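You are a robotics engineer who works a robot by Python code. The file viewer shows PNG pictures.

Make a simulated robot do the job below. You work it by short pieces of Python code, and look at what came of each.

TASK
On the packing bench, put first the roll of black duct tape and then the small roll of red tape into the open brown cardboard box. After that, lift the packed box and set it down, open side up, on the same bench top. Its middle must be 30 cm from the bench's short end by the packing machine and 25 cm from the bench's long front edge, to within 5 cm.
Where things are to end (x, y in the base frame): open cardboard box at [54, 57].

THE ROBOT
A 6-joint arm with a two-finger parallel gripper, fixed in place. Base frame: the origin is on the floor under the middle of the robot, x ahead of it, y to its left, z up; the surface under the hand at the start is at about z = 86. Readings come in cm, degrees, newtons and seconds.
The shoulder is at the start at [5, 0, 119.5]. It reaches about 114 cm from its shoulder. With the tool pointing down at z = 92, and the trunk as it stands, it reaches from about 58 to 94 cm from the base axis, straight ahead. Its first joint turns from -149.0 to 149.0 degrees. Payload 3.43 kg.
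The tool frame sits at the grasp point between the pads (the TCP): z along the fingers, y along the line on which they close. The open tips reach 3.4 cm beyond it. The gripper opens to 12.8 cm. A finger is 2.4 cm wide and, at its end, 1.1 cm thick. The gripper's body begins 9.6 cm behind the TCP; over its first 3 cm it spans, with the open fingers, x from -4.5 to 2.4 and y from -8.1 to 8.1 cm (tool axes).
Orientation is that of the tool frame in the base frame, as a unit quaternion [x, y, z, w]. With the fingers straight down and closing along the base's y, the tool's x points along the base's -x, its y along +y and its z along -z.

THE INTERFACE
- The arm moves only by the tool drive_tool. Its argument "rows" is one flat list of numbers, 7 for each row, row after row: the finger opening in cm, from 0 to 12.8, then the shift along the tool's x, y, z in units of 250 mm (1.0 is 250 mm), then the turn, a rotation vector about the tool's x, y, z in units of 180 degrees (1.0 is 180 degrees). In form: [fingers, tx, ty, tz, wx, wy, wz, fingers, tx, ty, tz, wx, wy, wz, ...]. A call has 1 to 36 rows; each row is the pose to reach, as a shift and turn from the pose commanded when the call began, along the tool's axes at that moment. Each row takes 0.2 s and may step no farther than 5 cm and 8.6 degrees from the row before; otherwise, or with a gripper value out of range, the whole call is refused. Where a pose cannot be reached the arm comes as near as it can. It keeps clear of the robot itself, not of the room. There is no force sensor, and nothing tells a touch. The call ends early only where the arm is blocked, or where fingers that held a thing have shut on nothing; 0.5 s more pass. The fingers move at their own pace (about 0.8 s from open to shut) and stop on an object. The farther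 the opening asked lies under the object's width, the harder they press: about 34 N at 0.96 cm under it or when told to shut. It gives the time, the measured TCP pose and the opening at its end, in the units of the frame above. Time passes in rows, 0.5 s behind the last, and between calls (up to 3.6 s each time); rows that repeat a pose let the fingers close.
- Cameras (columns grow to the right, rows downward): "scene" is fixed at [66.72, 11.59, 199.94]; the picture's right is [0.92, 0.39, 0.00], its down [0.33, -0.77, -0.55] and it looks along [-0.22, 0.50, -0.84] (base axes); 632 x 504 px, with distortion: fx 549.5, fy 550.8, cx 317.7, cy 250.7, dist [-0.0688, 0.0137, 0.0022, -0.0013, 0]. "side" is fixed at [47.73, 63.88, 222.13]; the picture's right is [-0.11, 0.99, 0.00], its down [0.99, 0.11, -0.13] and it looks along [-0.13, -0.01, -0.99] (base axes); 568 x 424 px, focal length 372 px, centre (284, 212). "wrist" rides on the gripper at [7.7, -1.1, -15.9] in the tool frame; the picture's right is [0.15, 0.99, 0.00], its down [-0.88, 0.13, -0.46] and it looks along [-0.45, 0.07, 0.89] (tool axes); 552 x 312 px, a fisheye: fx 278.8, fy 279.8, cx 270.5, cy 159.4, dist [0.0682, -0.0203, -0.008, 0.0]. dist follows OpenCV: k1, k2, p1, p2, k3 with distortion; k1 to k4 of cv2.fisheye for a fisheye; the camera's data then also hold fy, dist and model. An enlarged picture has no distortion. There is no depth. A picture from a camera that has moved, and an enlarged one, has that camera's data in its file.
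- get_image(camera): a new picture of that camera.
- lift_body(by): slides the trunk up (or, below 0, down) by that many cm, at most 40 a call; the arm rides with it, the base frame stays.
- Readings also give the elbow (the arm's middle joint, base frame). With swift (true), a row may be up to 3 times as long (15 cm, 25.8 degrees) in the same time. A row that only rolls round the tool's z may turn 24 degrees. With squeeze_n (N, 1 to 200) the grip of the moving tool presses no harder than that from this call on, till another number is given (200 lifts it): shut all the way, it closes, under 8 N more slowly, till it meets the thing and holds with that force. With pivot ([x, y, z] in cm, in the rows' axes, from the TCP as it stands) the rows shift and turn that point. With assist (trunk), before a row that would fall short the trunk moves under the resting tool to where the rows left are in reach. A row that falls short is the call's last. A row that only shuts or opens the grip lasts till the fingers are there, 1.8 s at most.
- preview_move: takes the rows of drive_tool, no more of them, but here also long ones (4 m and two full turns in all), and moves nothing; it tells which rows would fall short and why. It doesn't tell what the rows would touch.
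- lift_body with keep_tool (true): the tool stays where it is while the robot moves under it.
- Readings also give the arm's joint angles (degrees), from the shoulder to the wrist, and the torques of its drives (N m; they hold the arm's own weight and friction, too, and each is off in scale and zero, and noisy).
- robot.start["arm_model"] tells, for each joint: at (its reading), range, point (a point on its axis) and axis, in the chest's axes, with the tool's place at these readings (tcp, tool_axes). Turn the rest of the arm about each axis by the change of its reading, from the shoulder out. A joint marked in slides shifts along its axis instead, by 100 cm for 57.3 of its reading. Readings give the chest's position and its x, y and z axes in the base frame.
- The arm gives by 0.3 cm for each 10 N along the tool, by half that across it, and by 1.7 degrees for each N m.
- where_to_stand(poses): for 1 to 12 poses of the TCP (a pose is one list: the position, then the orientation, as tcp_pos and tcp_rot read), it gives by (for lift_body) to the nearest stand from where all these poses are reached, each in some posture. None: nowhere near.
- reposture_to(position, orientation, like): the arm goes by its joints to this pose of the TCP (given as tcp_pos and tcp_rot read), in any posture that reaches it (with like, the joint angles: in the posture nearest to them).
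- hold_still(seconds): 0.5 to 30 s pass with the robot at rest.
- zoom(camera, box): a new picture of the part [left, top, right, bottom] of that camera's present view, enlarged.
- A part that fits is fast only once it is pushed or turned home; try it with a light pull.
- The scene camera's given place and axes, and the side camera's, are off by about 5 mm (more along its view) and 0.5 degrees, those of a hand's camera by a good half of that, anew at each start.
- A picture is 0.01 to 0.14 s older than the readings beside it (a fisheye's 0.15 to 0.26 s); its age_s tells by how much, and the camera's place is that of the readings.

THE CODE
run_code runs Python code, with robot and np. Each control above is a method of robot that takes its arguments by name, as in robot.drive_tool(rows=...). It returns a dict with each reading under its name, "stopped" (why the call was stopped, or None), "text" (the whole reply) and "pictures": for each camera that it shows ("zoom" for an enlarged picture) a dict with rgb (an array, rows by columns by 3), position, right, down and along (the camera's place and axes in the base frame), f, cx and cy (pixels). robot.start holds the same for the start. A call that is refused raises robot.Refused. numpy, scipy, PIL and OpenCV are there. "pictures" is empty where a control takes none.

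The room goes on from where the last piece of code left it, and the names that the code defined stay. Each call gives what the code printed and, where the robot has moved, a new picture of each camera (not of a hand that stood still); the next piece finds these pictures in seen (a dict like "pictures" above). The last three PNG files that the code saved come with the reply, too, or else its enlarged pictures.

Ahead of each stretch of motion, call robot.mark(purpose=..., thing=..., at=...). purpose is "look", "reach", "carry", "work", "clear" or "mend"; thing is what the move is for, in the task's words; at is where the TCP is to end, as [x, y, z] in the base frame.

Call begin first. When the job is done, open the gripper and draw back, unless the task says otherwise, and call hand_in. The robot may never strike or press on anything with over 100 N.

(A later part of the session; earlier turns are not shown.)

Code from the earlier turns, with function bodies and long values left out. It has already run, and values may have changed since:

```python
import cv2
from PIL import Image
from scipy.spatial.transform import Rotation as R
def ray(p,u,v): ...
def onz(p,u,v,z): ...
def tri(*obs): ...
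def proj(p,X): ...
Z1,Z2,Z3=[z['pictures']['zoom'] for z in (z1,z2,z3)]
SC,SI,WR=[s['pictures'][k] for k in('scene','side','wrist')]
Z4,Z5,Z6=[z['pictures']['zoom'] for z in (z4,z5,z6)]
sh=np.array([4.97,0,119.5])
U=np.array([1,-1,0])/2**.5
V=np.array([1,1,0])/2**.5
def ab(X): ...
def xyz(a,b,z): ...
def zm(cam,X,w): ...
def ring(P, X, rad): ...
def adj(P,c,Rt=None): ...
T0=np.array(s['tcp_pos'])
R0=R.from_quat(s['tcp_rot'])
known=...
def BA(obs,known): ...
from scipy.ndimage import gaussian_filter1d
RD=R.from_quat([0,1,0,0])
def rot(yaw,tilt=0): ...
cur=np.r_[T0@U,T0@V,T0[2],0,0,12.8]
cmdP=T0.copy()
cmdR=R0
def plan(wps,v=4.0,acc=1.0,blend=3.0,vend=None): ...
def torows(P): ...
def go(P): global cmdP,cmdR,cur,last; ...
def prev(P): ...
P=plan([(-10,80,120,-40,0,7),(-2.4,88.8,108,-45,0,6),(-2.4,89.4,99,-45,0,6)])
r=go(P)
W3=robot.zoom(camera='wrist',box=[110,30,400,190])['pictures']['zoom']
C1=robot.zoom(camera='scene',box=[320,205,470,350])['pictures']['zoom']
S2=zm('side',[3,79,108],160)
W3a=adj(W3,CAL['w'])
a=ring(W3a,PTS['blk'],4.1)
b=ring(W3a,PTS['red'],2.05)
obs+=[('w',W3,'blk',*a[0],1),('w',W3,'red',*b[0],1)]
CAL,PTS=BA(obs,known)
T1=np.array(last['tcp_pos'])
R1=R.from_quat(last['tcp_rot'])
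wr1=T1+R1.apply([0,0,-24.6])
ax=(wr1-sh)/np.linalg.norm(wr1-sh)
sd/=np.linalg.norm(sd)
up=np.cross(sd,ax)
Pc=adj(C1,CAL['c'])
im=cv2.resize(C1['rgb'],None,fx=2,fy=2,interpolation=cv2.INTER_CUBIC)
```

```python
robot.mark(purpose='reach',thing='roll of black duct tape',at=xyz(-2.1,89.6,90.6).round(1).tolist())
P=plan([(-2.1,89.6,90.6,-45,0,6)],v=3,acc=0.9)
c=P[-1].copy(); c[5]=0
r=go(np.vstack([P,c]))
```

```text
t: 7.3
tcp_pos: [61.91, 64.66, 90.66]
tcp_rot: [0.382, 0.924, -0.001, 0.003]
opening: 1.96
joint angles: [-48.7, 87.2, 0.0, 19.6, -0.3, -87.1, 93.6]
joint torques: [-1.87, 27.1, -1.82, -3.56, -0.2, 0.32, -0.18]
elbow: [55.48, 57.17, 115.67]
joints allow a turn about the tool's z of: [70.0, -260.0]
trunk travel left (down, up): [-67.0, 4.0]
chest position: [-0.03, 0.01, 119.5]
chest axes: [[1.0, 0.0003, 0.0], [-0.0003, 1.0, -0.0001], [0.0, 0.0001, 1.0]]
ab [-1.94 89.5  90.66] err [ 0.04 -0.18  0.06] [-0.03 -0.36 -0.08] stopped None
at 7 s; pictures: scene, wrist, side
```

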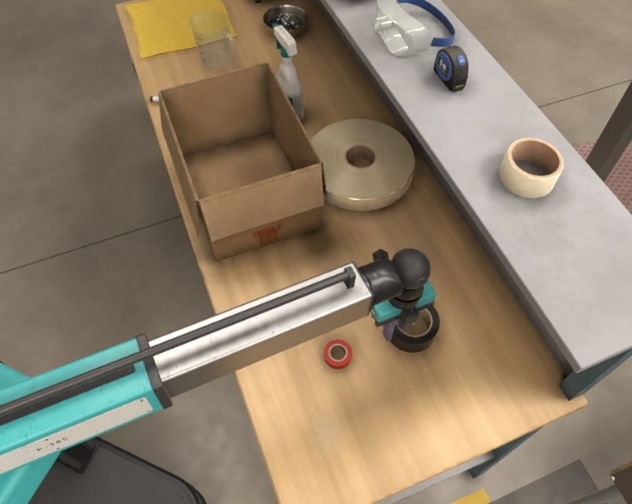

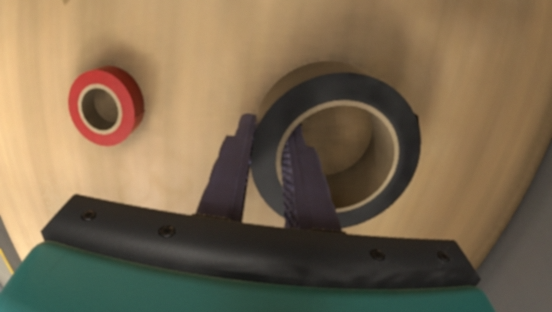

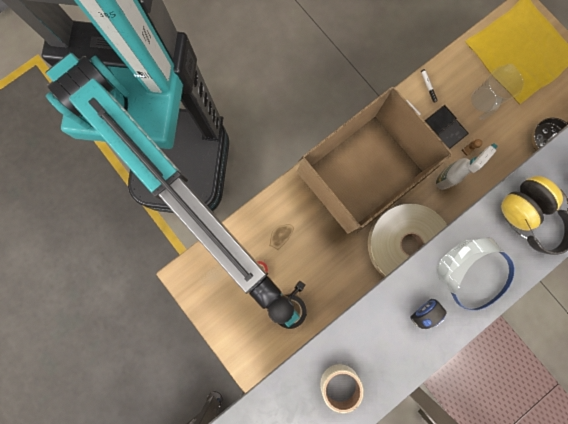

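```python
P=plan([(-2.5,88.5,100,-45,0,0),(-14,78,116,-45,0,0),(-28,73,120.5,-45,0,0),(-51.5,68.3,119.5,-45,0,0),(-53.5,68.3,108,-45,0,0),(-53.5,68.3,98,-45,0,0)])
print(P[:,:3].round(1)); r=prev(P)
if 'every row is in reach' in r:
    robot.mark(purpose='carry',thing='roll of black duct tape',at=xyz(-53.5,68.3,91.1).round(1).tolist())
    r=go(P)
    W4=robot.zoom(camera='wrist',box=[90,0,460,240])['pictures']['zoom']
    C2=robot.zoom(camera='scene',box=[140,50,340,230])['pictures']['zoom']
```

```text
[[ -2.1  89.5  91.2]
 [ -2.2  89.4  92.7]
 [ -2.3  89.   95.2]
 [ -2.8  88.4  98.6]
 [ -4.1  87.1 102. ]
 [ -6.   85.3 104.9]
 [ -8.   83.4 107.7]
 [-10.1  81.6 110.5]
 [-12.2  79.8 113.3]
 [-14.7  78.  115.7]
 [-18.   76.6 117.2]
 [-21.5  75.3 118.4]
 [-25.1  74.1 119.5]
 [-28.8  73.  120.2]
 [-32.6  72.1 120.3]
 [-36.5  71.3 120.1]
 [-40.3  70.5 120. ]
 [-44.1  69.8 119.8]
 [-48.   69.  119.5]
 [-51.2  68.4 117.6]
 [-52.4  68.3 113.9]
 [-53.1  68.3 110. ]
 [-53.4  68.3 106.1]
 [-53.5  68.3 102.6]
 [-53.5  68.3 100.1]
 [-53.5  68.3  98.6]
 [-53.5  68.3  98. ]]
27 every row is in reach
t: 13.1
tcp_pos: [10.72, 85.94, 98.0]
tcp_rot: [0.381, 0.924, -0.001, 0.003]
opening: 1.95
joint angles: [-86.3, 92.1, 0.0, 19.6, -0.2, -92.2, 131.2]
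joint torques: [-2.08, 27.95, -1.94, -1.03, -0.33, 0.48, -0.14]
elbow: [9.76, 76.21, 122.23]
joints allow a turn about the tool's z of: [40.0, -300.0]
trunk travel left (down, up): [-67.0, 4.0]
chest position: [-0.05, 0.03, 119.5]
chest axes: [[1.0, 0.0002, 0.0002], [-0.0002, 1.0, -0.0003], [-0.0002, 0.0003, 1.0]]
ab [-53.19  68.35  98.  ] err [ 0.25 -0.19  0.  ] [-0.03 -0.36 -0.18] stopped None
at 13 s; pictures: scene, wrist, side, 025_zoom.png, 026_zoom.png
```

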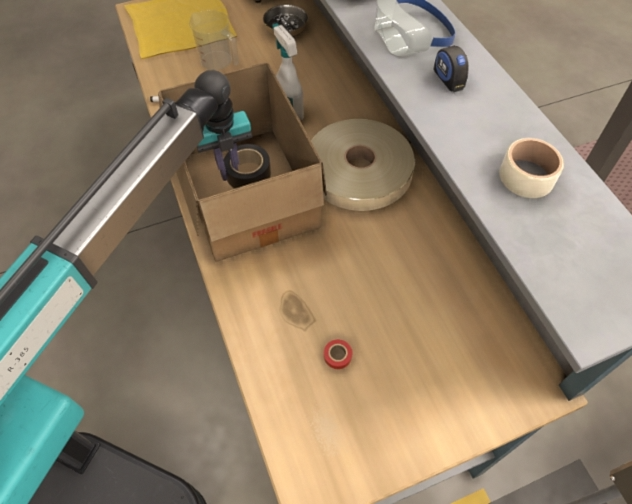

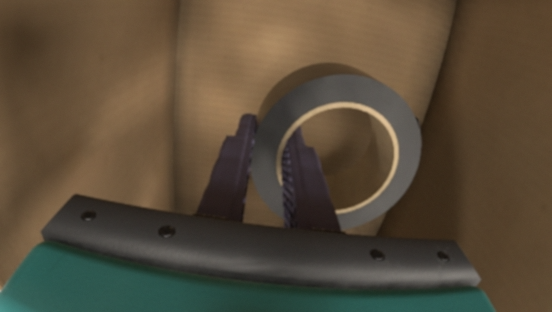

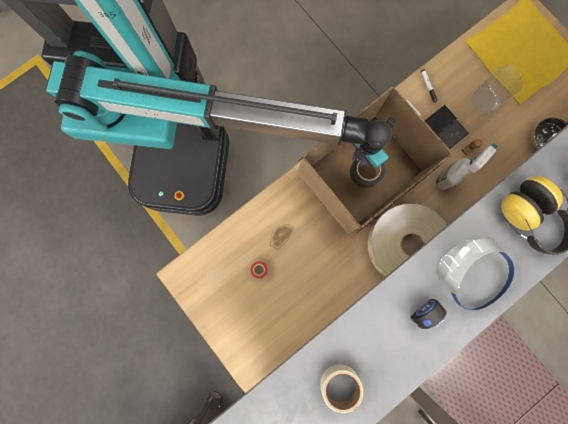

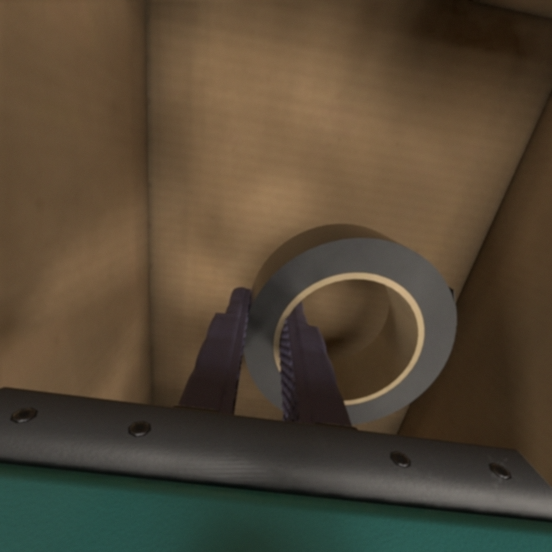

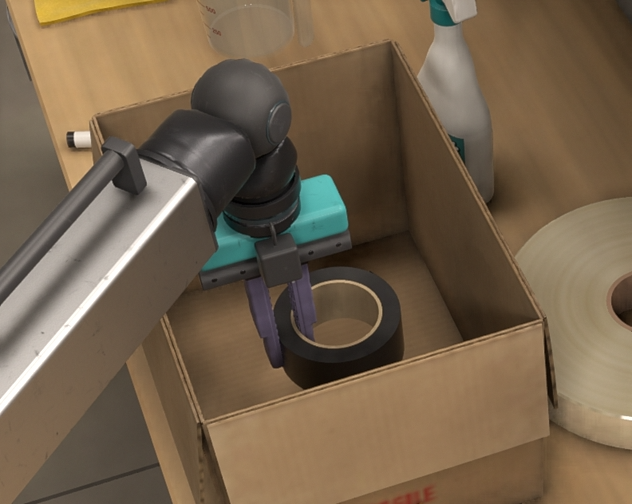

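```python
P=plan([(-53.5,68.3,91.05,-45,0,0)],v=2.5,acc=0.9,vend=0.5)
r=go(P)
if r['stopped'] is None and abs(r['tcp_pos'][2]-91.05)<0.4:
    robot.mark(purpose='clear',thing='roll of black duct tape',at=xyz(-51,68.5,117).round(1).tolist())
    c=cur.copy(); c[5]=5.5
    r=go([c])
C2=robot.zoom(camera='scene',box=[140,70,340,250])['pictures']['zoom']
```

```text
t: 14.9
tcp_pos: [10.46, 86.19, 91.12]
tcp_rot: [0.381, 0.924, 0.0, 0.003]
opening: 1.95
joint angles: [-86.4, 87.5, 0.0, 19.7, -0.3, -87.6, 131.3]
joint torques: [-1.8, 26.27, -1.89, -2.75, -0.42, 0.48, -0.19]
elbow: [10.01, 76.16, 116.6]
joints allow a turn about the tool's z of: [40.0, -300.0]
trunk travel left (down, up): [-67.0, 4.0]
chest position: [-0.05, 0.01, 119.51]
chest axes: [[1.0, 0.0001, 0.0002], [-0.0001, 1.0, -0.0001], [-0.0002, 0.0001, 1.0]]
ab [-53.55  68.34  91.12] err [-0.01  0.06  0.07] [-0.13 -0.32 -0.18] stopped None
t: 15.9
tcp_pos: [10.47, 86.17, 91.16]
tcp_rot: [0.381, 0.924, 0.0, 0.003]
opening: 5.55
joint angles: [-86.4, 87.5, 0.0, 19.7, -0.3, -87.6, 131.3]
joint torques: [-1.63, 26.49, -1.88, -3.96, -0.24, 0.27, -0.18]
elbow: [9.63, 76.17, 116.24]
joints allow a turn about the tool's z of: [40.0, -300.0]
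trunk travel left (down, up): [-67.0, 4.0]
chest position: [-0.06, 0.01, 119.5]
chest axes: [[1.0, 0.0001, 0.0002], [-0.0001, 1.0, -0.0001], [-0.0002, 0.0001, 1.0]]
ab [-53.53  68.33  91.16] err [0.   0.04 0.11] [-0.13 -0.32 -0.18] stopped None
at 16 s; pictures: scene, wrist, side, 030_zoom.png
```

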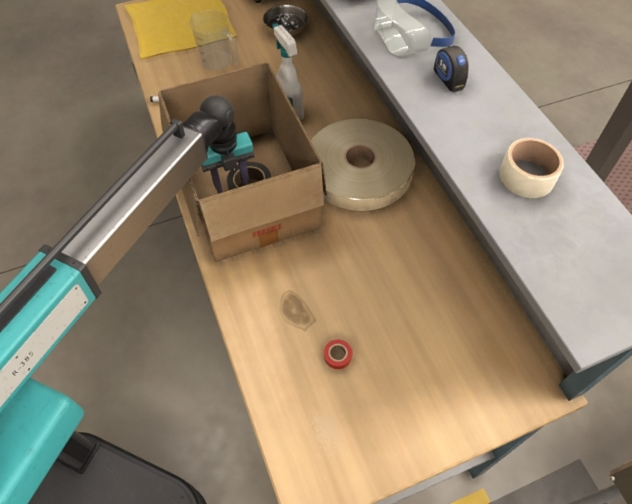

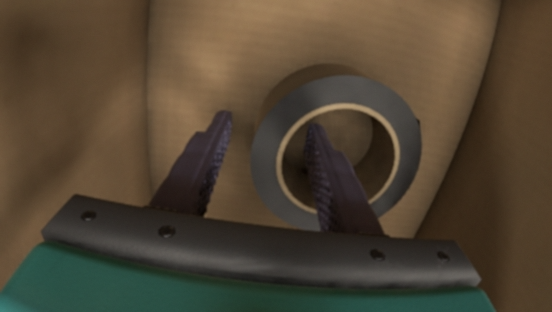

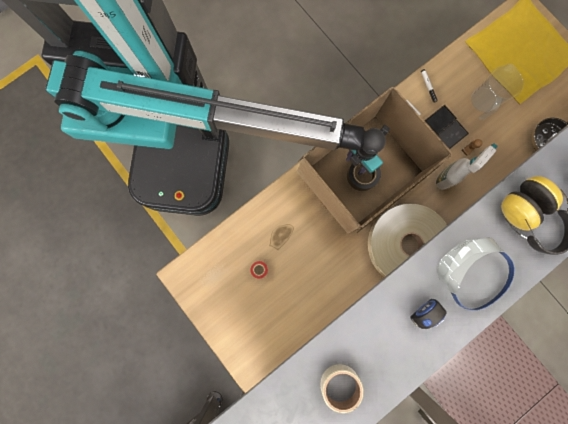

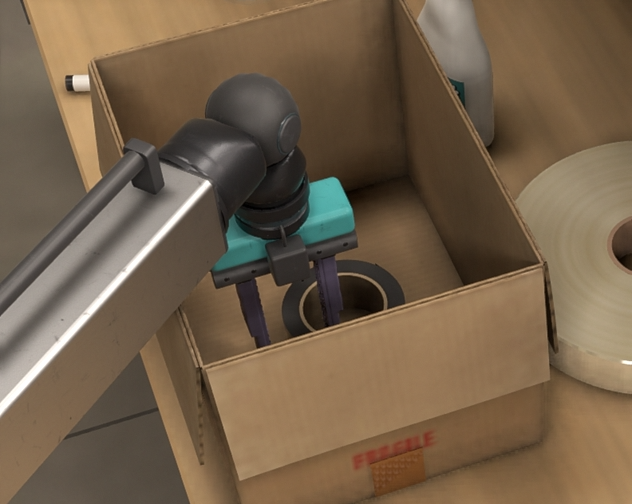

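```python
P=plan([(-53.5,68.3,102,-45,0,5.55),(-48,68.8,117,-45,0,6),(-29,72,118,-45,0,9),(-5,76,108,-45,0,9),(-2.3,76.4,101,-45,0,9),(-2.3,76.4,94,-45,0,9)])
print(P[:,[0,1,2,5]].round(1)); r=prev(P)
if 'every row is in reach' in r:
    robot.mark(purpose='reach',thing='small roll of red tape',at=xyz(-2.3,76.4,89.5).round(1).tolist())
    r=go(P)
    W5=robot.zoom(camera='wrist',box=[180,30,370,200])['pictures']['zoom']
    W5a=adj(W5,CAL['w']); b=ring(W5a,PTS['red'],2.05); print(b,ab(onz(W5a,*b[0],PTS['red'][2])))
    obs+=[('w',W5,'red',*b[0],2)]
    CAL,PTS=BA(obs,known)
```

```text
[[-53.5  68.3  91.6   5.5]
 [-53.5  68.3  93.1   5.5]
 [-53.5  68.3  95.5   5.5]
 [-53.4  68.3  98.9   5.5]
 [-52.9  68.4 102.7   5.6]
 [-51.9  68.4 106.4   5.7]
 [-50.6  68.6 110.    5.8]
 [-49.1  68.7 113.6   5.9]
 [-46.6  69.1 116.4   6.2]
 [-42.9  69.7 117.2   6.8]
 [-39.1  70.3 117.5   7.4]
 [-35.3  70.9 117.7   8. ]
 [-31.5  71.6 117.7   8.6]
 [-27.7  72.2 117.2   8.9]
 [-24.1  72.8 115.9   9. ]
 [-20.6  73.4 114.5   9. ]
 [-17.1  74.  113.    9. ]
 [-13.6  74.6 111.6   9. ]
 [-10.1  75.2 110.1   9. ]
 [ -6.7  75.7 108.3   9. ]
 [ -4.2  76.1 105.4   9. ]
 [ -2.9  76.3 101.8   9. ]
 [ -2.4  76.4  98.5   9. ]
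 [ -2.3  76.4  96.    9. ]
 [ -2.3  76.4  94.6   9. ]
 [ -2.3  76.4  94.    9. ]]
26 every row is in reach
t: 21.5
tcp_pos: [52.5, 55.43, 93.89]
tcp_rot: [0.385, 0.923, 0.0, -0.001]
opening: 8.95
joint angles: [-49.4, 89.2, 0.0, 12.0, 0.2, -89.2, 94.7]
joint torques: [-1.37, 22.56, -1.88, -3.15, -0.19, 0.34, -0.22]
elbow: [46.09, 47.92, 118.69]
joints allow a turn about the tool's z of: [70.0, -260.0]
trunk travel left (down, up): [-67.0, 4.0]
chest position: [-0.04, -0.0, 119.5]
chest axes: [[1.0, 0.0001, 0.0001], [-0.0001, 1.0, 0.0], [-0.0001, 0.0, 1.0]]
ab [-2.07 76.32 93.89] err [ 0.1  -0.22 -0.11] [0.04 0.11 0.28] stopped None
(array([256.36916907, 302.5928469 ]), np.float64(2.0374054488111715), np.float64(0.0028200889914387073)) [-2.21 76.41 87.57]
rms 0.4806107678926025
[[ 0.    0.16 -0.16 -0.17 -0.08  0.05]
 [-0.3  -0.01  0.5  -0.12  0.23 -0.01]
 [ 0.26  0.05  0.23 -0.03 -0.01 -0.31]]
blk [65.19 68.17 90.61] [-2.1  94.3  90.61] [0.1  0.07 0.24]
fb [  9.59 111.86 109.66] [-72.32  85.88 109.66] [0.15 0.32 0.39]
fb0 [  9.52 111.57  86.19] [-72.16  85.62  86.19] [0.21 0.38 0.67]
nb [ 35.33  86.05 109.74] [-35.87  85.83 109.74] [0.11 0.12 0.22]
nf [ 15.95  66.57 109.93] [-35.8   58.35 109.93] [0.1 0.1 0.2]
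red [52.41 55.65 87.64] [-2.29 76.41 87.64] [0.06 0.08 0.21]
st1 [44.6  61.59 85.55] [-12.01  75.09  85.55] [0.11 0.12 0.29]
st2 [43.4  58.24 85.72] [-10.49  71.87  85.72] [0.11 0.11 0.28]
at 22 s; pictures: scene, wrist, side, 034_zoom.png
```

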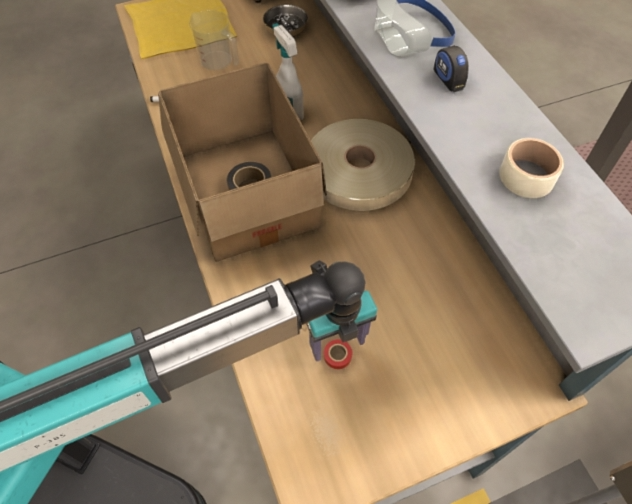

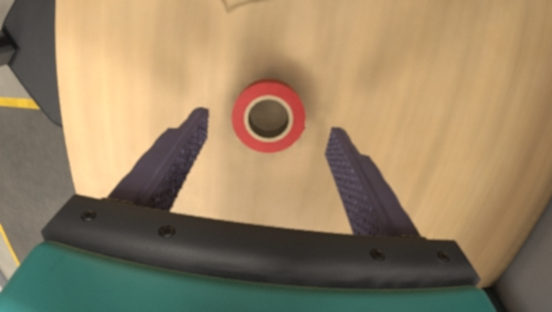

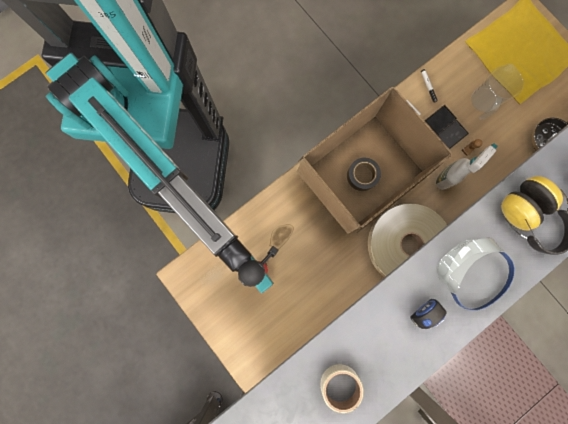

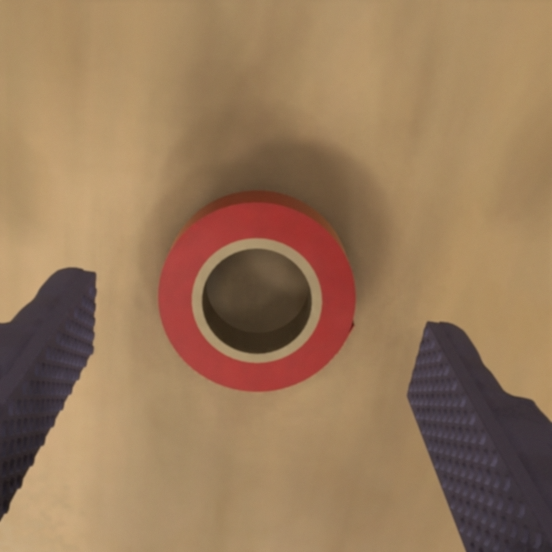

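```python
S3=zm('side',xyz(-50,72,95),130); S3a=adj(S3,CAL['i']); a=ring(S3a,xyz(-53.6,73.1,91),4.1); print('black in box',ab(onz(S3a,*a[0],91)),a[1:])
P=plan([(-2.35,76.45,89.6,-45,0,9)],v=2,acc=0.8,vend=0.5)
c=P[-1].copy(); c[5]=0
r=go(np.vstack([P,c]))
```

```text
black in box [-53.52  73.07  91.  ] (np.float64(4.111406056813465), np.float64(0.009049521009974804))
t: 24.2
tcp_pos: [52.48, 55.46, 89.8]
tcp_rot: [0.385, 0.923, 0.0, -0.001]
opening: 6.02
joint angles: [-49.4, 85.9, 0.0, 12.2, 0.1, -85.8, 94.7]
joint torques: [-1.82, 22.59, -1.84, -4.42, -0.25, 0.27, -0.19]
elbow: [45.95, 47.8, 114.98]
joints allow a turn about the tool's z of: [70.0, -260.0]
trunk travel left (down, up): [-67.0, 4.0]
chest position: [-0.04, 0.01, 119.5]
chest axes: [[1.0, 0.0, 0.0001], [0.0, 1.0, -0.0001], [-0.0001, 0.0001, 1.0]]
ab [-2.11 76.33 89.8 ] err [ 0.08 -0.26  0.2 ] [0.04 0.11 0.28] stopped None
at 24 s; pictures: scene, wrist, side, 036_zoom.png
```

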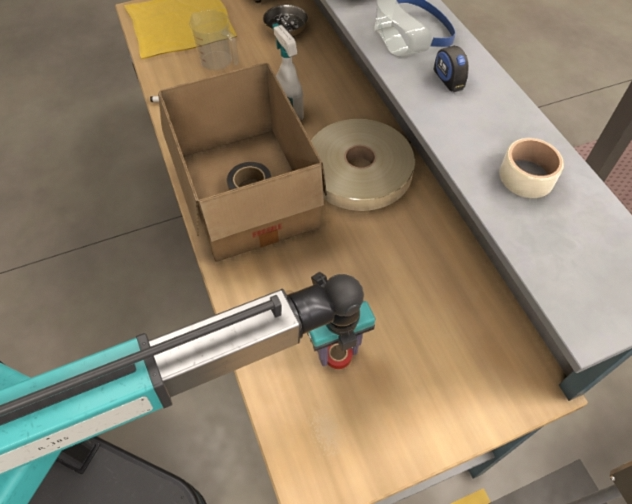

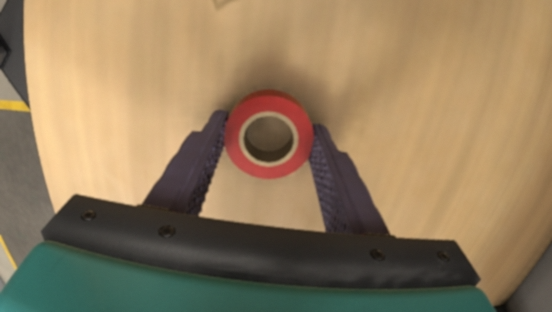

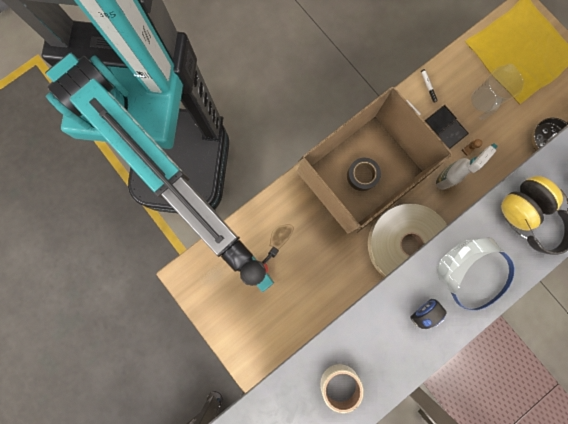

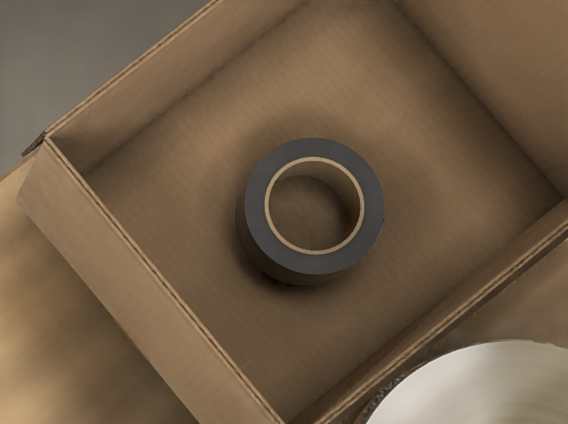

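```python
P=plan([(-3,76.3,98,-45,0,0),(-20,73,116,-45,0,0),(-31,71,119,-45,0,0),(-44,68.6,118.5,-45,0,0),(-44,68.6,95,-45,0,0)],blend=2.5)
print(P[:,:3].round(1)); r=prev(P)
if 'every row is in reach' in r:
    robot.mark(purpose='carry',thing='small roll of red tape',at=xyz(-44,68.6,90.2).round(1).tolist())
    r=go(P)
    W4=robot.zoom(camera='wrist',box=[90,0,460,240])['pictures']['zoom']
    C2=robot.zoom(camera='scene',box=[140,80,340,260])['pictures']['zoom']
```

```text
[[ -2.4  76.4  90.2]
 [ -2.5  76.4  91.7]
 [ -2.8  76.4  94.3]
 [ -3.6  76.2  97.7]
 [ -5.8  75.8 100.9]
 [ -8.4  75.2 103.8]
 [-11.1  74.7 106.6]
 [-13.8  74.2 109.5]
 [-16.5  73.7 112.3]
 [-19.4  73.1 115. ]
 [-22.9  72.5 116.7]
 [-26.6  71.8 117.8]
 [-30.4  71.1 118.6]
 [-34.3  70.4 118.8]
 [-38.2  69.7 118.7]
 [-42.   69.  118.2]
 [-43.9  68.6 115. ]
 [-44.   68.6 111.1]
 [-44.   68.6 107.1]
 [-44.   68.6 103.2]
 [-44.   68.6  99.7]
 [-44.   68.6  97.1]
 [-44.   68.6  95.6]
 [-44.   68.6  95. ]]
24 every row is in reach
t: 29.4
tcp_pos: [17.55, 79.73, 95.17]
tcp_rot: [0.384, 0.923, 0.0, 0.0]
opening: 6.02
joint angles: [-81.1, 90.1, 0.0, 16.4, -0.1, -90.1, 126.4]
joint torques: [-1.85, 24.31, -1.8, -2.27, -0.24, 0.37, -0.18]
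elbow: [15.99, 69.83, 119.72]
joints allow a turn about the tool's z of: [40.0, -290.0]
trunk travel left (down, up): [-67.0, 4.0]
chest position: [-0.05, 0.01, 119.5]
chest axes: [[1.0, 0.0, 0.0002], [0.0, 1.0, -0.0001], [-0.0002, 0.0001, 1.0]]
ab [-43.97  68.79  95.17] err [0.16 0.11 0.17] [0.   0.   0.18] stopped None
at 29 s; pictures: scene, wrist, side, 041_zoom.png, 042_zoom.png
```

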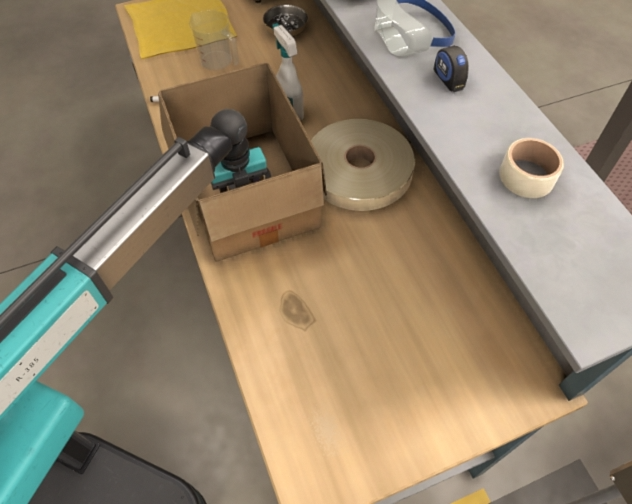

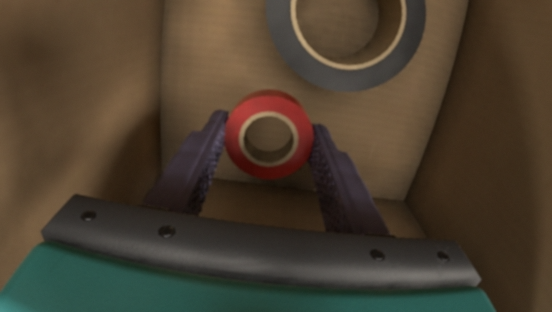

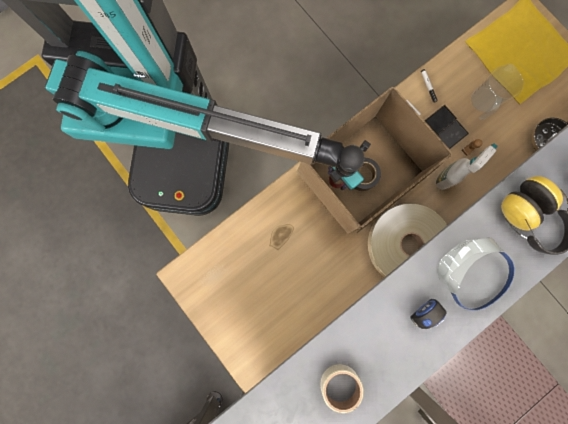

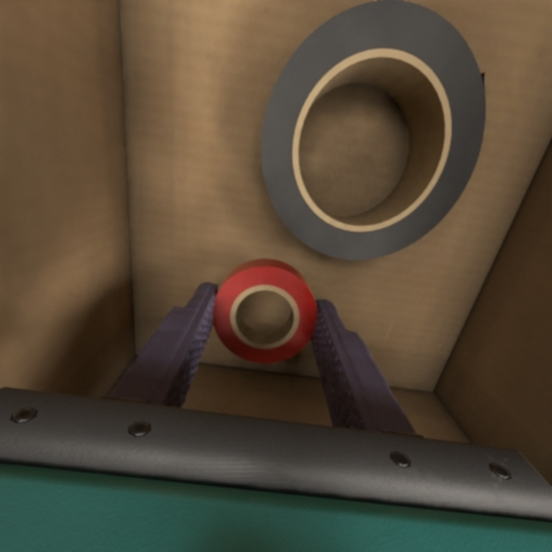

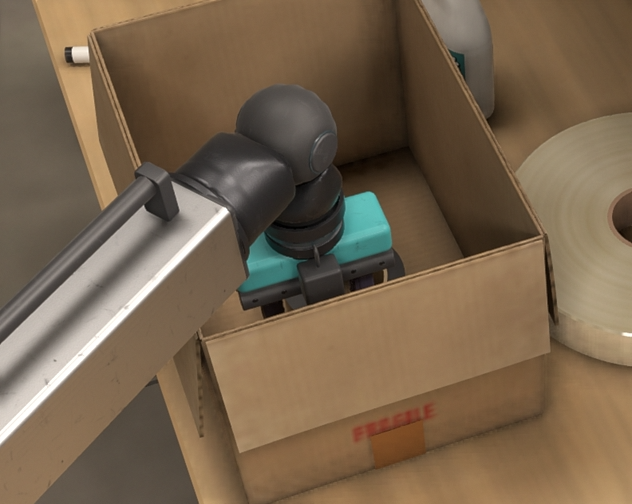

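```python
P=plan([(-44,68.6,90.1,-45,0,0)],v=2,acc=0.9,vend=0.45)
r=go(P)
if r['stopped'] is None and abs(r['tcp_pos'][2]-90.2)<0.4:
    robot.mark(purpose='clear',thing='small roll of red tape',at=xyz(-47,67,112).round(1).tolist())
    c=cur.copy(); c[5]=8.2
    r=go([c])
C2=robot.zoom(camera='scene',box=[140,100,300,250])['pictures']['zoom']
# front flap's lower near corner and the far front rim corner
print('flap low',ab(tri((adj(Z6,CAL['i']),136,86),(adj(Z5,CAL['c']),106,338))[0]))
print('flap top',ab(tri((adj(Z6,CAL['i']),155,65),(adj(Z5,CAL['c']),102,209))[0]))
print('back flap low',ab(tri((adj(Z6,CAL['i']),372,376),(adj(Z5,CAL['c']),579,190))[0]))
print('ff',ab(tri((adj(S2,CAL['i']),903/2,165/2),(adj(Z3,CAL['c']),130,109))[0]),ab(onz(adj(S2,CAL['i']),903/2,165/2,109.85)),ab(onz(adj(S2,CAL['i']),272/2,658/2,109.85)))
for z in (90,91,92): print('big roll',[ab(onz(adj(Z2,CAL['i']),*uv,z)) for uv in [(377,408),(310,329),(281,371)]])
S4=robot.zoom(camera='side',box=[140,150,420,410])['pictures']['zoom']
```

```text
t: 30.8
tcp_pos: [17.46, 79.59, 90.19]
tcp_rot: [0.384, 0.923, 0.0, 0.0]
opening: 6.02
joint angles: [-81.1, 86.7, 0.0, 16.5, -0.1, -86.7, 126.4]
joint torques: [-1.59, 21.58, -1.86, -3.85, -0.07, 0.42, -0.22]
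elbow: [15.79, 69.83, 115.46]
joints allow a turn about the tool's z of: [40.0, -290.0]
trunk travel left (down, up): [-67.0, 4.0]
chest position: [-0.06, -0.01, 119.51]
chest axes: [[1.0, 0.0, 0.0002], [0.0, 1.0, 0.0001], [-0.0002, -0.0001, 1.0]]
ab [-43.93  68.62  90.19] err [ 0.07 -0.03  0.09] [0.   0.   0.18] stopped None
t: 31.7
tcp_pos: [17.55, 79.61, 90.05]
tcp_rot: [0.384, 0.923, 0.0, -0.001]
opening: 8.26
joint angles: [-81.1, 86.6, 0.0, 16.4, 0.0, -86.5, 126.3]
joint torques: [-1.31, 25.0, -1.85, -4.35, -0.28, 0.22, -0.2]
elbow: [16.33, 69.83, 115.3]
joints allow a turn about the tool's z of: [40.0, -290.0]
trunk travel left (down, up): [-67.0, 4.0]
chest position: [-0.05, 0.01, 119.5]
chest axes: [[1.0, 0.0, 0.0002], [0.0, 1.0, -0.0001], [-0.0002, 0.0001, 1.0]]
ab [-43.88  68.7   90.05] err [ 0.16 -0.01 -0.05] [0.04 0.11 0.18] stopped None
flap low [-36.11  56.07  97.8 ]
flap top [-35.81  57.98 109.98]
back flap low [-36.03  87.31  97.74]
ff [-71.99  58.46 110.18] [-72.17  58.41 109.85] [-35.89  58.49 109.85]
big roll [array([-50.56, 103.02,  90.  ]), array([-50.44,  88.5 ,  90.  ]), array([-43.29,  90.52,  90.  ])]
big roll [array([-50.26, 102.84,  91.  ]), array([-50.15,  88.43,  91.  ]), array([-43.04,  90.43,  91.  ])]
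big roll [array([-49.96, 102.65,  92.  ]), array([-49.85,  88.36,  92.  ]), array([-42.8 ,  90.34,  92.  ])]
at 32 s; pictures: scene, wrist, side, 046_zoom.png, 047_zoom.png
```

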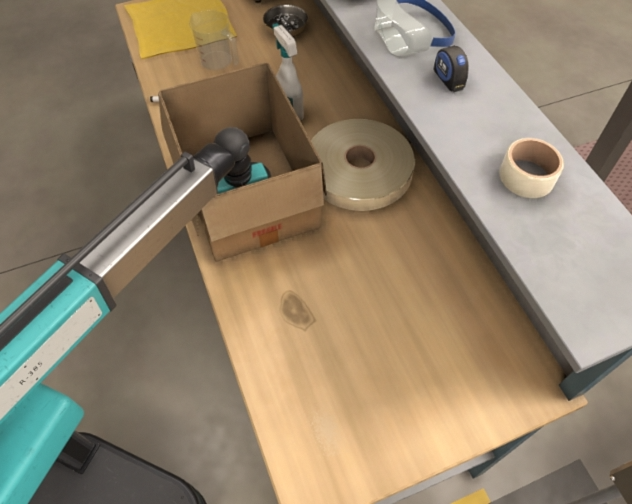

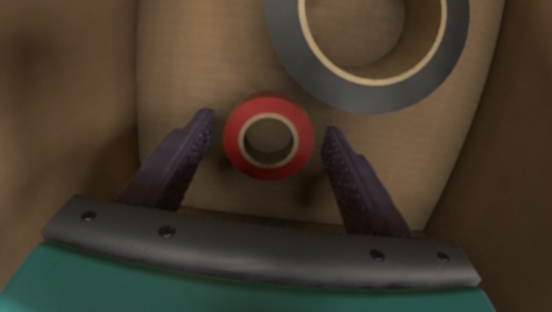

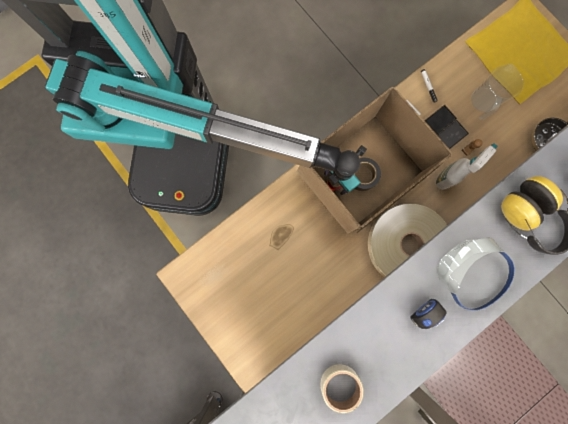

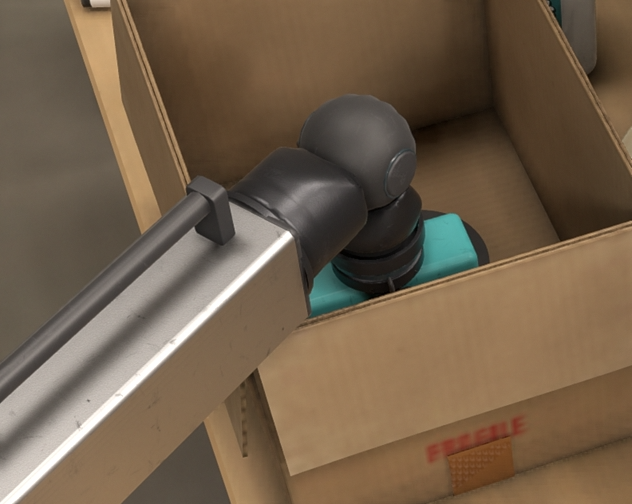

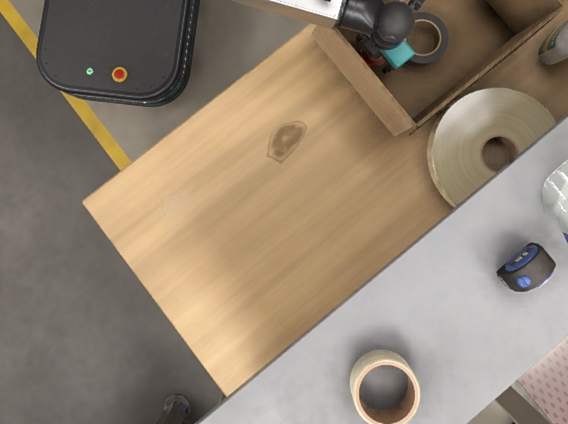

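```python
S4a=adj(S4,CAL['i']); print('bench corner',ab(onz(S4a,82,202,85.7)),ab(onz(S4a,225,396,85.7)),ab(onz(S4a,300,32,85.7)))
P=plan([(-44,68.6,99,-45,0,8.26),(-48,67,115.5,-45,0,6.5),(-51,62,118,-45,0,6.5),(-53.3,57.9,116.5,-45,0,6.5),(-53.3,57.9,113.8,-45,0,6.5)],v=3.5,blend=1.5,vend=0.6)
print(P[:,[0,1,2,5]].round(1)); r=prev(P)
if 'every row is in reach' in r:
    robot.mark(purpose='reach',thing='open cardboard box',at=xyz(-53.3,57.9,105).round(1).tolist())
    r=go(P)
    W6=robot.zoom(camera='wrist',box=[150,0,400,230])['pictures']['zoom']
```

```text
bench corner [27.72 54.46 85.7 ] [ 27.94 106.4   85.7 ] [-34.04  54.39  85.7 ]
[[-44.   68.6  90.7   8.2]
 [-44.   68.6  92.2   8.2]
 [-44.   68.6  94.6   8.2]
 [-44.   68.6  97.9   8.2]
 [-44.5  68.4 101.2   8. ]
 [-45.3  68.1 104.5   7.7]
 [-46.1  67.7 107.8   7.3]
 [-46.9  67.4 111.1   7. ]
 [-47.8  67.  114.3   6.6]
 [-49.2  65.  116.5   6.5]
 [-50.7  62.4 117.5   6.5]
 [-52.   60.2 117.3   6.5]
 [-52.9  58.6 116.4   6.5]
 [-53.2  58.  115.1   6.5]
 [-53.3  57.9 114.2   6.5]
 [-53.3  57.9 113.8   6.5]]
16 every row is in reach
t: 35.2
tcp_pos: [3.23, 78.66, 113.82]
tcp_rot: [0.384, 0.923, 0.0, 0.004]
opening: 6.65
joint angles: [-91.4, 103.5, 0.0, 16.6, -0.4, -103.6, 136.6]
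joint torques: [-1.81, 24.1, -1.8, 3.94, -0.19, 0.34, -0.17]
elbow: [3.1, 68.99, 136.23]
joints allow a turn about the tool's z of: [30.0, -100.0]
trunk travel left (down, up): [-67.0, 4.0]
chest position: [-0.05, 0.01, 119.5]
chest axes: [[1.0, 0.0, 0.0002], [0.0, 1.0, -0.0001], [-0.0002, 0.0001, 1.0]]
ab [-53.34  57.9  113.82] err [-0.02  0.03  0.02] [-0.18 -0.42  0.18] stopped None
at 35 s; pictures: scene, wrist, side, 051_zoom.png
```

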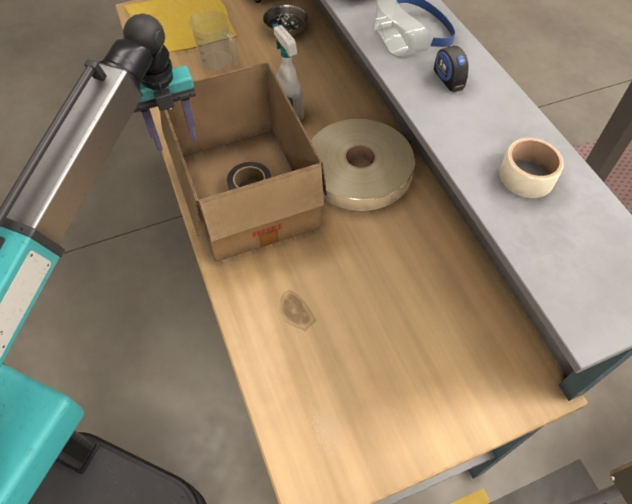

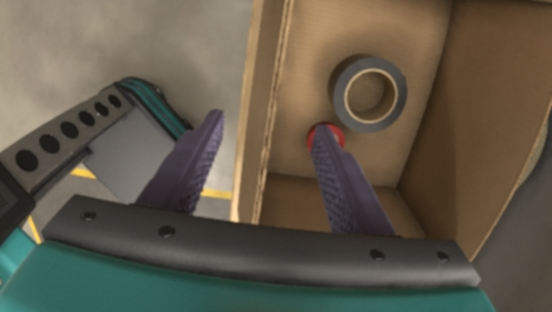

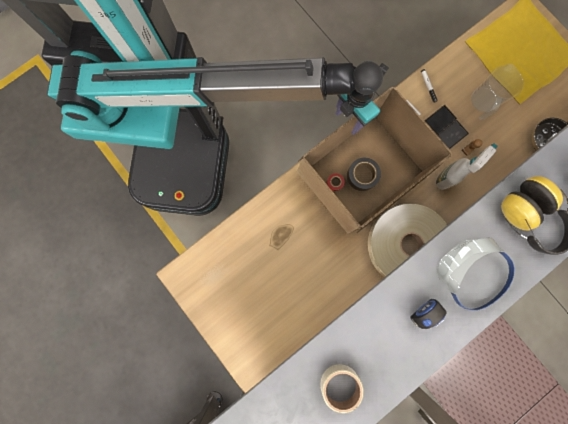

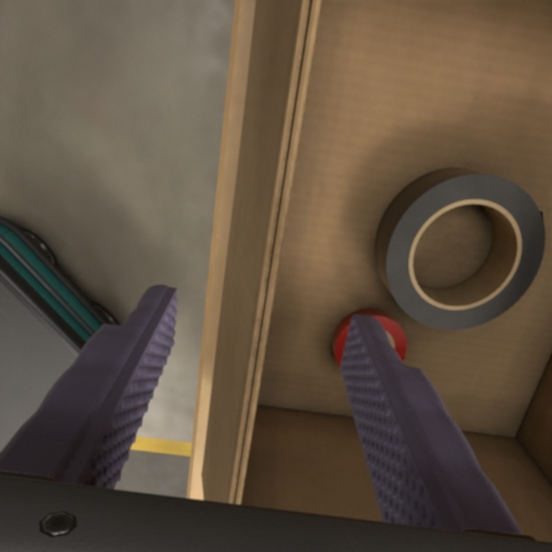

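```python
W6a=adj(W6,CAL['w'])
print([ab(onz(W6a,*uv,109.9)) for uv in [(321,2),(273,300),(243,490),(257,300)]],ab(onz(W6a,221,300,97.8)))
P=plan([(-53.3,57.8,105,-45,0,6.5)],v=3,acc=0.9,vend=0.6)
c=P[-1].copy(); c[5]=0
r=go(np.vstack([P,c]))
W7=robot.zoom(camera='wrist',box=[150,0,400,230])['pictures']['zoom']
C3=robot.zoom(camera='scene',box=[140,40,360,280])['pictures']['zoom']
```

```text
[array([-64.07,  58.32, 109.9 ]), array([-54.43,  58.33, 109.9 ]), array([-44.94,  58.37, 109.9 ]), array([-54.34,  57.71, 109.9 ])] [-49.9   55.86  97.8 ]
t: 37.6
tcp_pos: [3.2, 78.63, 104.89]
tcp_rot: [0.384, 0.923, -0.001, 0.002]
opening: 1.94
joint angles: [-91.3, 97.2, 0.0, 15.7, -0.1, -97.6, 136.5]
joint torques: [-0.44, 23.99, -1.89, 1.14, -0.5, 0.42, -0.18]
elbow: [3.51, 68.71, 128.33]
joints allow a turn about the tool's z of: [30.0, -300.0]
trunk travel left (down, up): [-67.0, 4.0]
chest position: [-0.06, -0.0, 119.5]
chest axes: [[1.0, 0.0, 0.0002], [0.0, 1.0, 0.0], [-0.0002, 0.0, 1.0]]
ab [-53.34  57.86 104.89] err [ 0.02  0.07 -0.11] [ 0.02 -0.26  0.18] stopped None
at 38 s; pictures: scene, wrist, side, 054_zoom.png, 055_zoom.png
```

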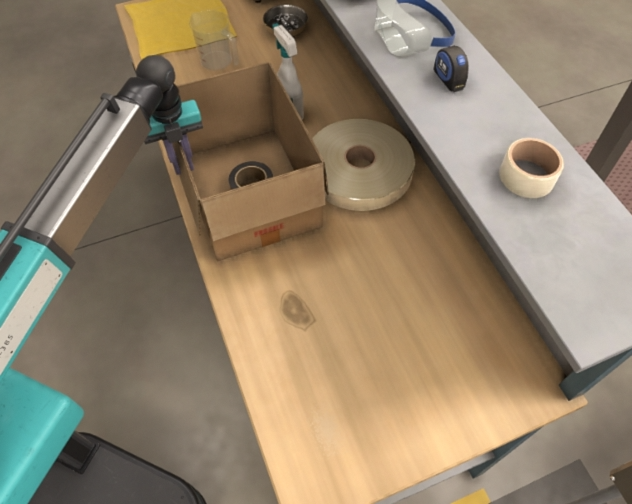

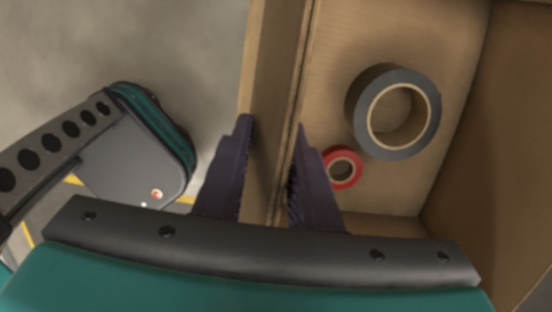

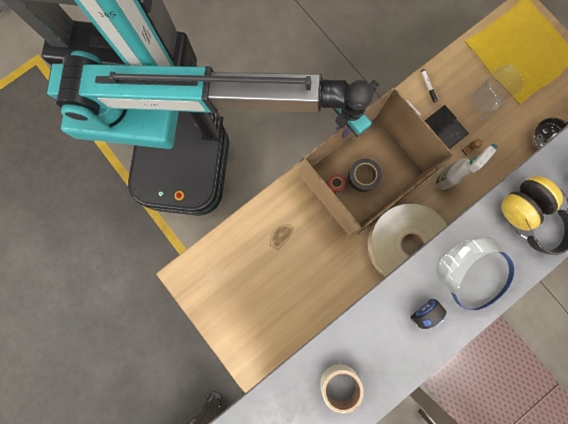

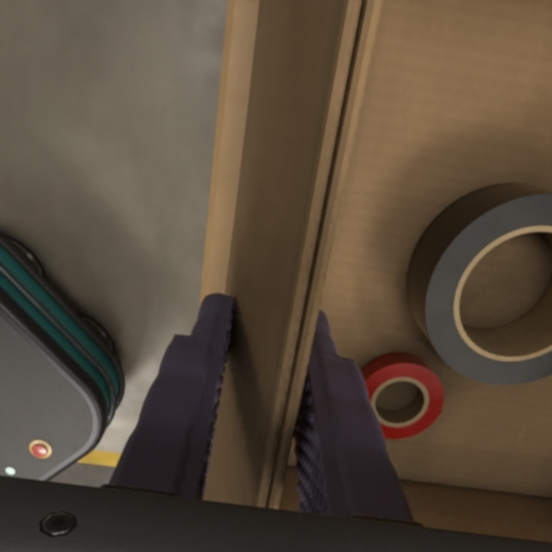

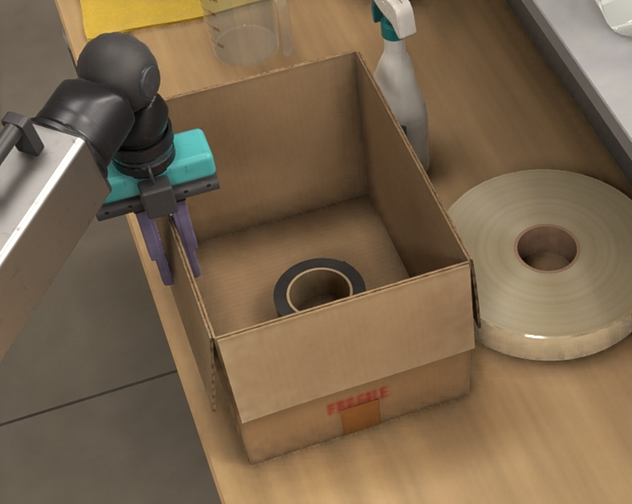

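```python
print('bottle neck',ab(tri((adj(Z2,CAL['i']),530,208),(adj(Z3,CAL['c']),394,28))[0]),'base',ab(onz(adj(Z2,CAL['i']),455,253,86)))
robot.mark(purpose='carry',thing='packed cardboard box',at=xyz(-1.4,64.3,105).round(1).tolist())
P=plan([(-53.3,57.3,107.5,-45,0,0),(-52,56.5,113,-45,0,0)],v=1.6,acc=0.5,blend=1.2)
r=go(P)
W8=robot.zoom(camera='wrist',box=[150,0,400,230])['pictures']['zoom']
C4=robot.zoom(camera='scene',box=[130,30,350,270])['pictures']['zoom']
S5=robot.zoom(camera='side',box=[280,80,470,250])['pictures']['zoom']
```

```text
bottle neck [-76.52  92.65 108.46] base [-76.04  93.58  86.  ]
t: 39.8
tcp_pos: [3.38, 76.83, 112.97]
tcp_rot: [0.383, 0.924, -0.001, 0.002]
opening: 1.9
joint angles: [-91.3, 103.2, 0.0, 15.4, 0.0, -103.4, 136.2]
joint torques: [-1.68, 28.51, -1.93, 4.58, -0.69, 0.9, -0.25]
elbow: [3.49, 67.18, 135.31]
joints allow a turn about the tool's z of: [30.0, -110.0]
trunk travel left (down, up): [-67.0, 4.0]
chest position: [0.0, 0.1, 119.56]
chest axes: [[1.0, 0.0, 0.0001], [0.0, 1.0, -0.0006], [-0.0001, 0.0006, 1.0]]
ab [-51.94  56.72 112.97] err [ 0.2   0.11 -0.03] [ 0.02 -0.26  0.03] stopped None
at 40 s; pictures: scene, wrist, side, 058_zoom.png, 059_zoom.png, 060_zoom.png
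```

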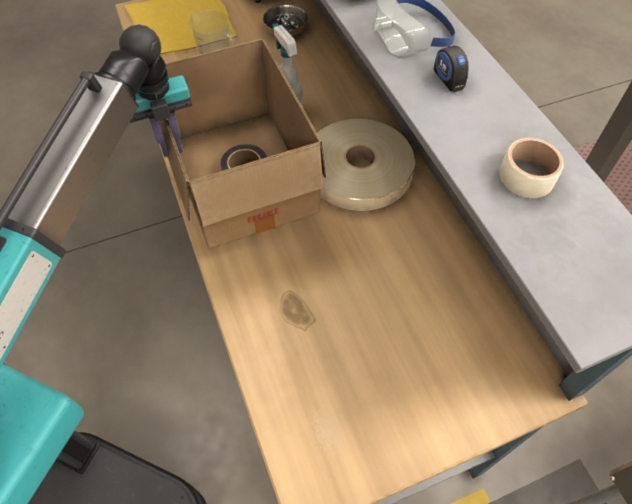

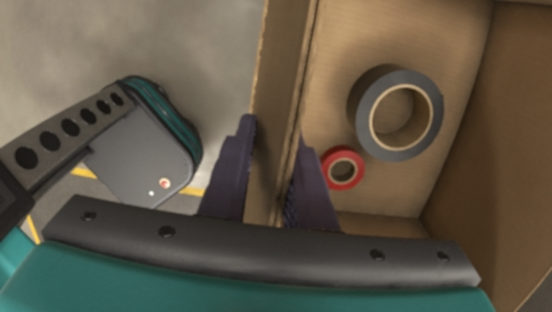

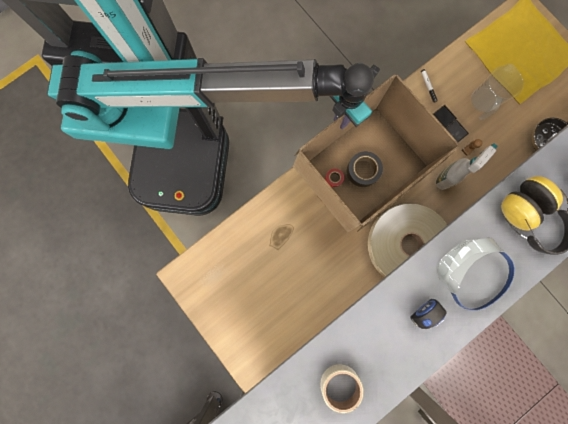

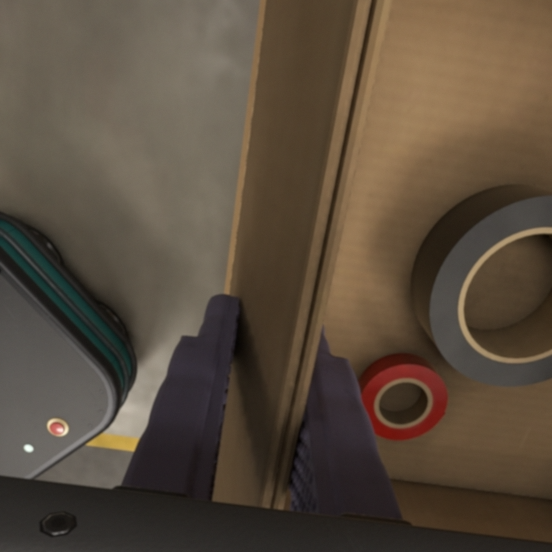

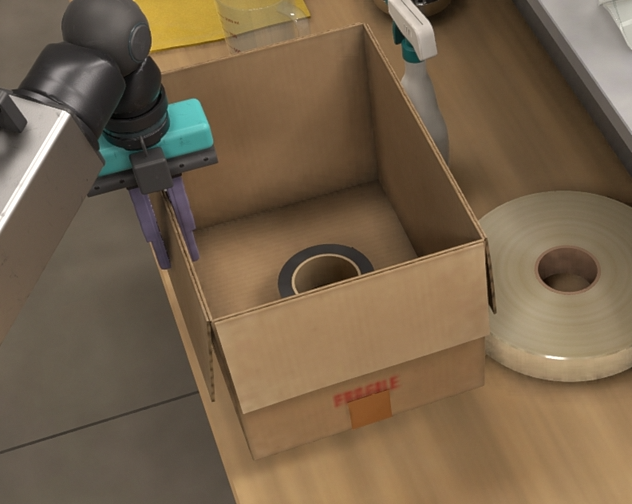

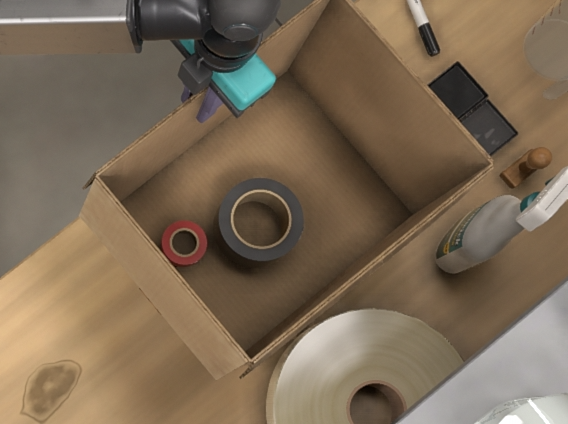

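```python
S5a,C4a=adj(S5,CAL['i']),adj(C4,CAL['c'])
cs=[ab(tri((S5a,*p),(C4a,*q))[0]) for p,q in [((97,177),(212,321)),((251,362),(484,239)),((492,162),(364,24))]]
print(cs,(cs[0]+cs[2])/2-ab(last['tcp_pos']))
P=plan([(-25,59.5,113,-45,0,0),(-3,64.2,111.5,-45,0,0),(-1.45,64.4,108.5,-45,0,0),(-1.45,64.4,104.9,-45,0,0)],v=3,acc=0.5,blend=2,vend=0.22)
print(P[:,:3].round(1)); r=prev(P)
if 'every row is in reach' in r:
    r=go(P)
    C5=zm('scene',xyz(-2,78,100),330); S6=zm('side',xyz(-2,76,105),230)
    W9=robot.zoom(camera='wrist',box=[150,0,400,230])['pictures']['zoom']
```

```text
[array([-34.41,  57.59, 117.84]), array([-34.48,  85.09, 118.07]), array([-71.23,  84.82, 117.9 ])] [-0.88  14.485  4.9  ]
[[-51.7  56.5 113. ]
 [-50.9  56.6 113. ]
 [-49.7  56.8 113. ]
 [-48.   56.9 113. ]
 [-45.8  57.2 113. ]
 [-43.2  57.5 113. ]
 [-40.3  57.8 113. ]
 [-37.4  58.1 113. ]
 [-34.5  58.4 113. ]
 [-31.6  58.8 113. ]
 [-28.7  59.1 113. ]
 [-25.9  59.4 113. ]
 [-23.   59.9 112.9]
 [-20.1  60.5 112.7]
 [-17.3  61.1 112.5]
 [-14.5  61.7 112.3]
 [-12.   62.3 112.1]
 [ -9.6  62.8 112. ]
 [ -7.5  63.2 111.8]
 [ -5.5  63.7 111.6]
 [ -3.8  64.  111.1]
 [ -2.6  64.2 110.1]
 [ -2.   64.3 108.8]
 [ -1.7  64.4 107.7]
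 [ -1.5  64.4 106.7]
 [ -1.5  64.4 106. ]
 [ -1.5  64.4 105.4]
 [ -1.5  64.4 105.1]
 [ -1.4  64.4 104.9]]
29 every row is in reach
t: 45.8
tcp_pos: [44.57, 46.42, 105.04]
tcp_rot: [0.385, 0.923, 0.0, 0.003]
opening: 1.9
joint angles: [-49.6, 99.4, 0.0, 5.6, -0.3, -99.3, 94.9]
joint torques: [-1.18, 22.63, -1.8, 3.09, -0.12, 1.18, -0.22]
elbow: [37.95, 38.8, 127.95]
joints allow a turn about the tool's z of: [70.0, -260.0]
trunk travel left (down, up): [-67.0, 4.0]
chest position: [0.02, 0.07, 119.56]
chest axes: [[1.0, 0.0, -0.0001], [0.0, 1.0, -0.0003], [0.0001, 0.0003, 1.0]]
ab [ -1.31  64.34 105.04] err [ 0.06 -0.14  0.14] [-0.13 -0.32  0.28] stopped None
at 46 s; pictures: scene, wrist, side, 064_zoom.png, 065_zoom.png, 066_zoom.png
```

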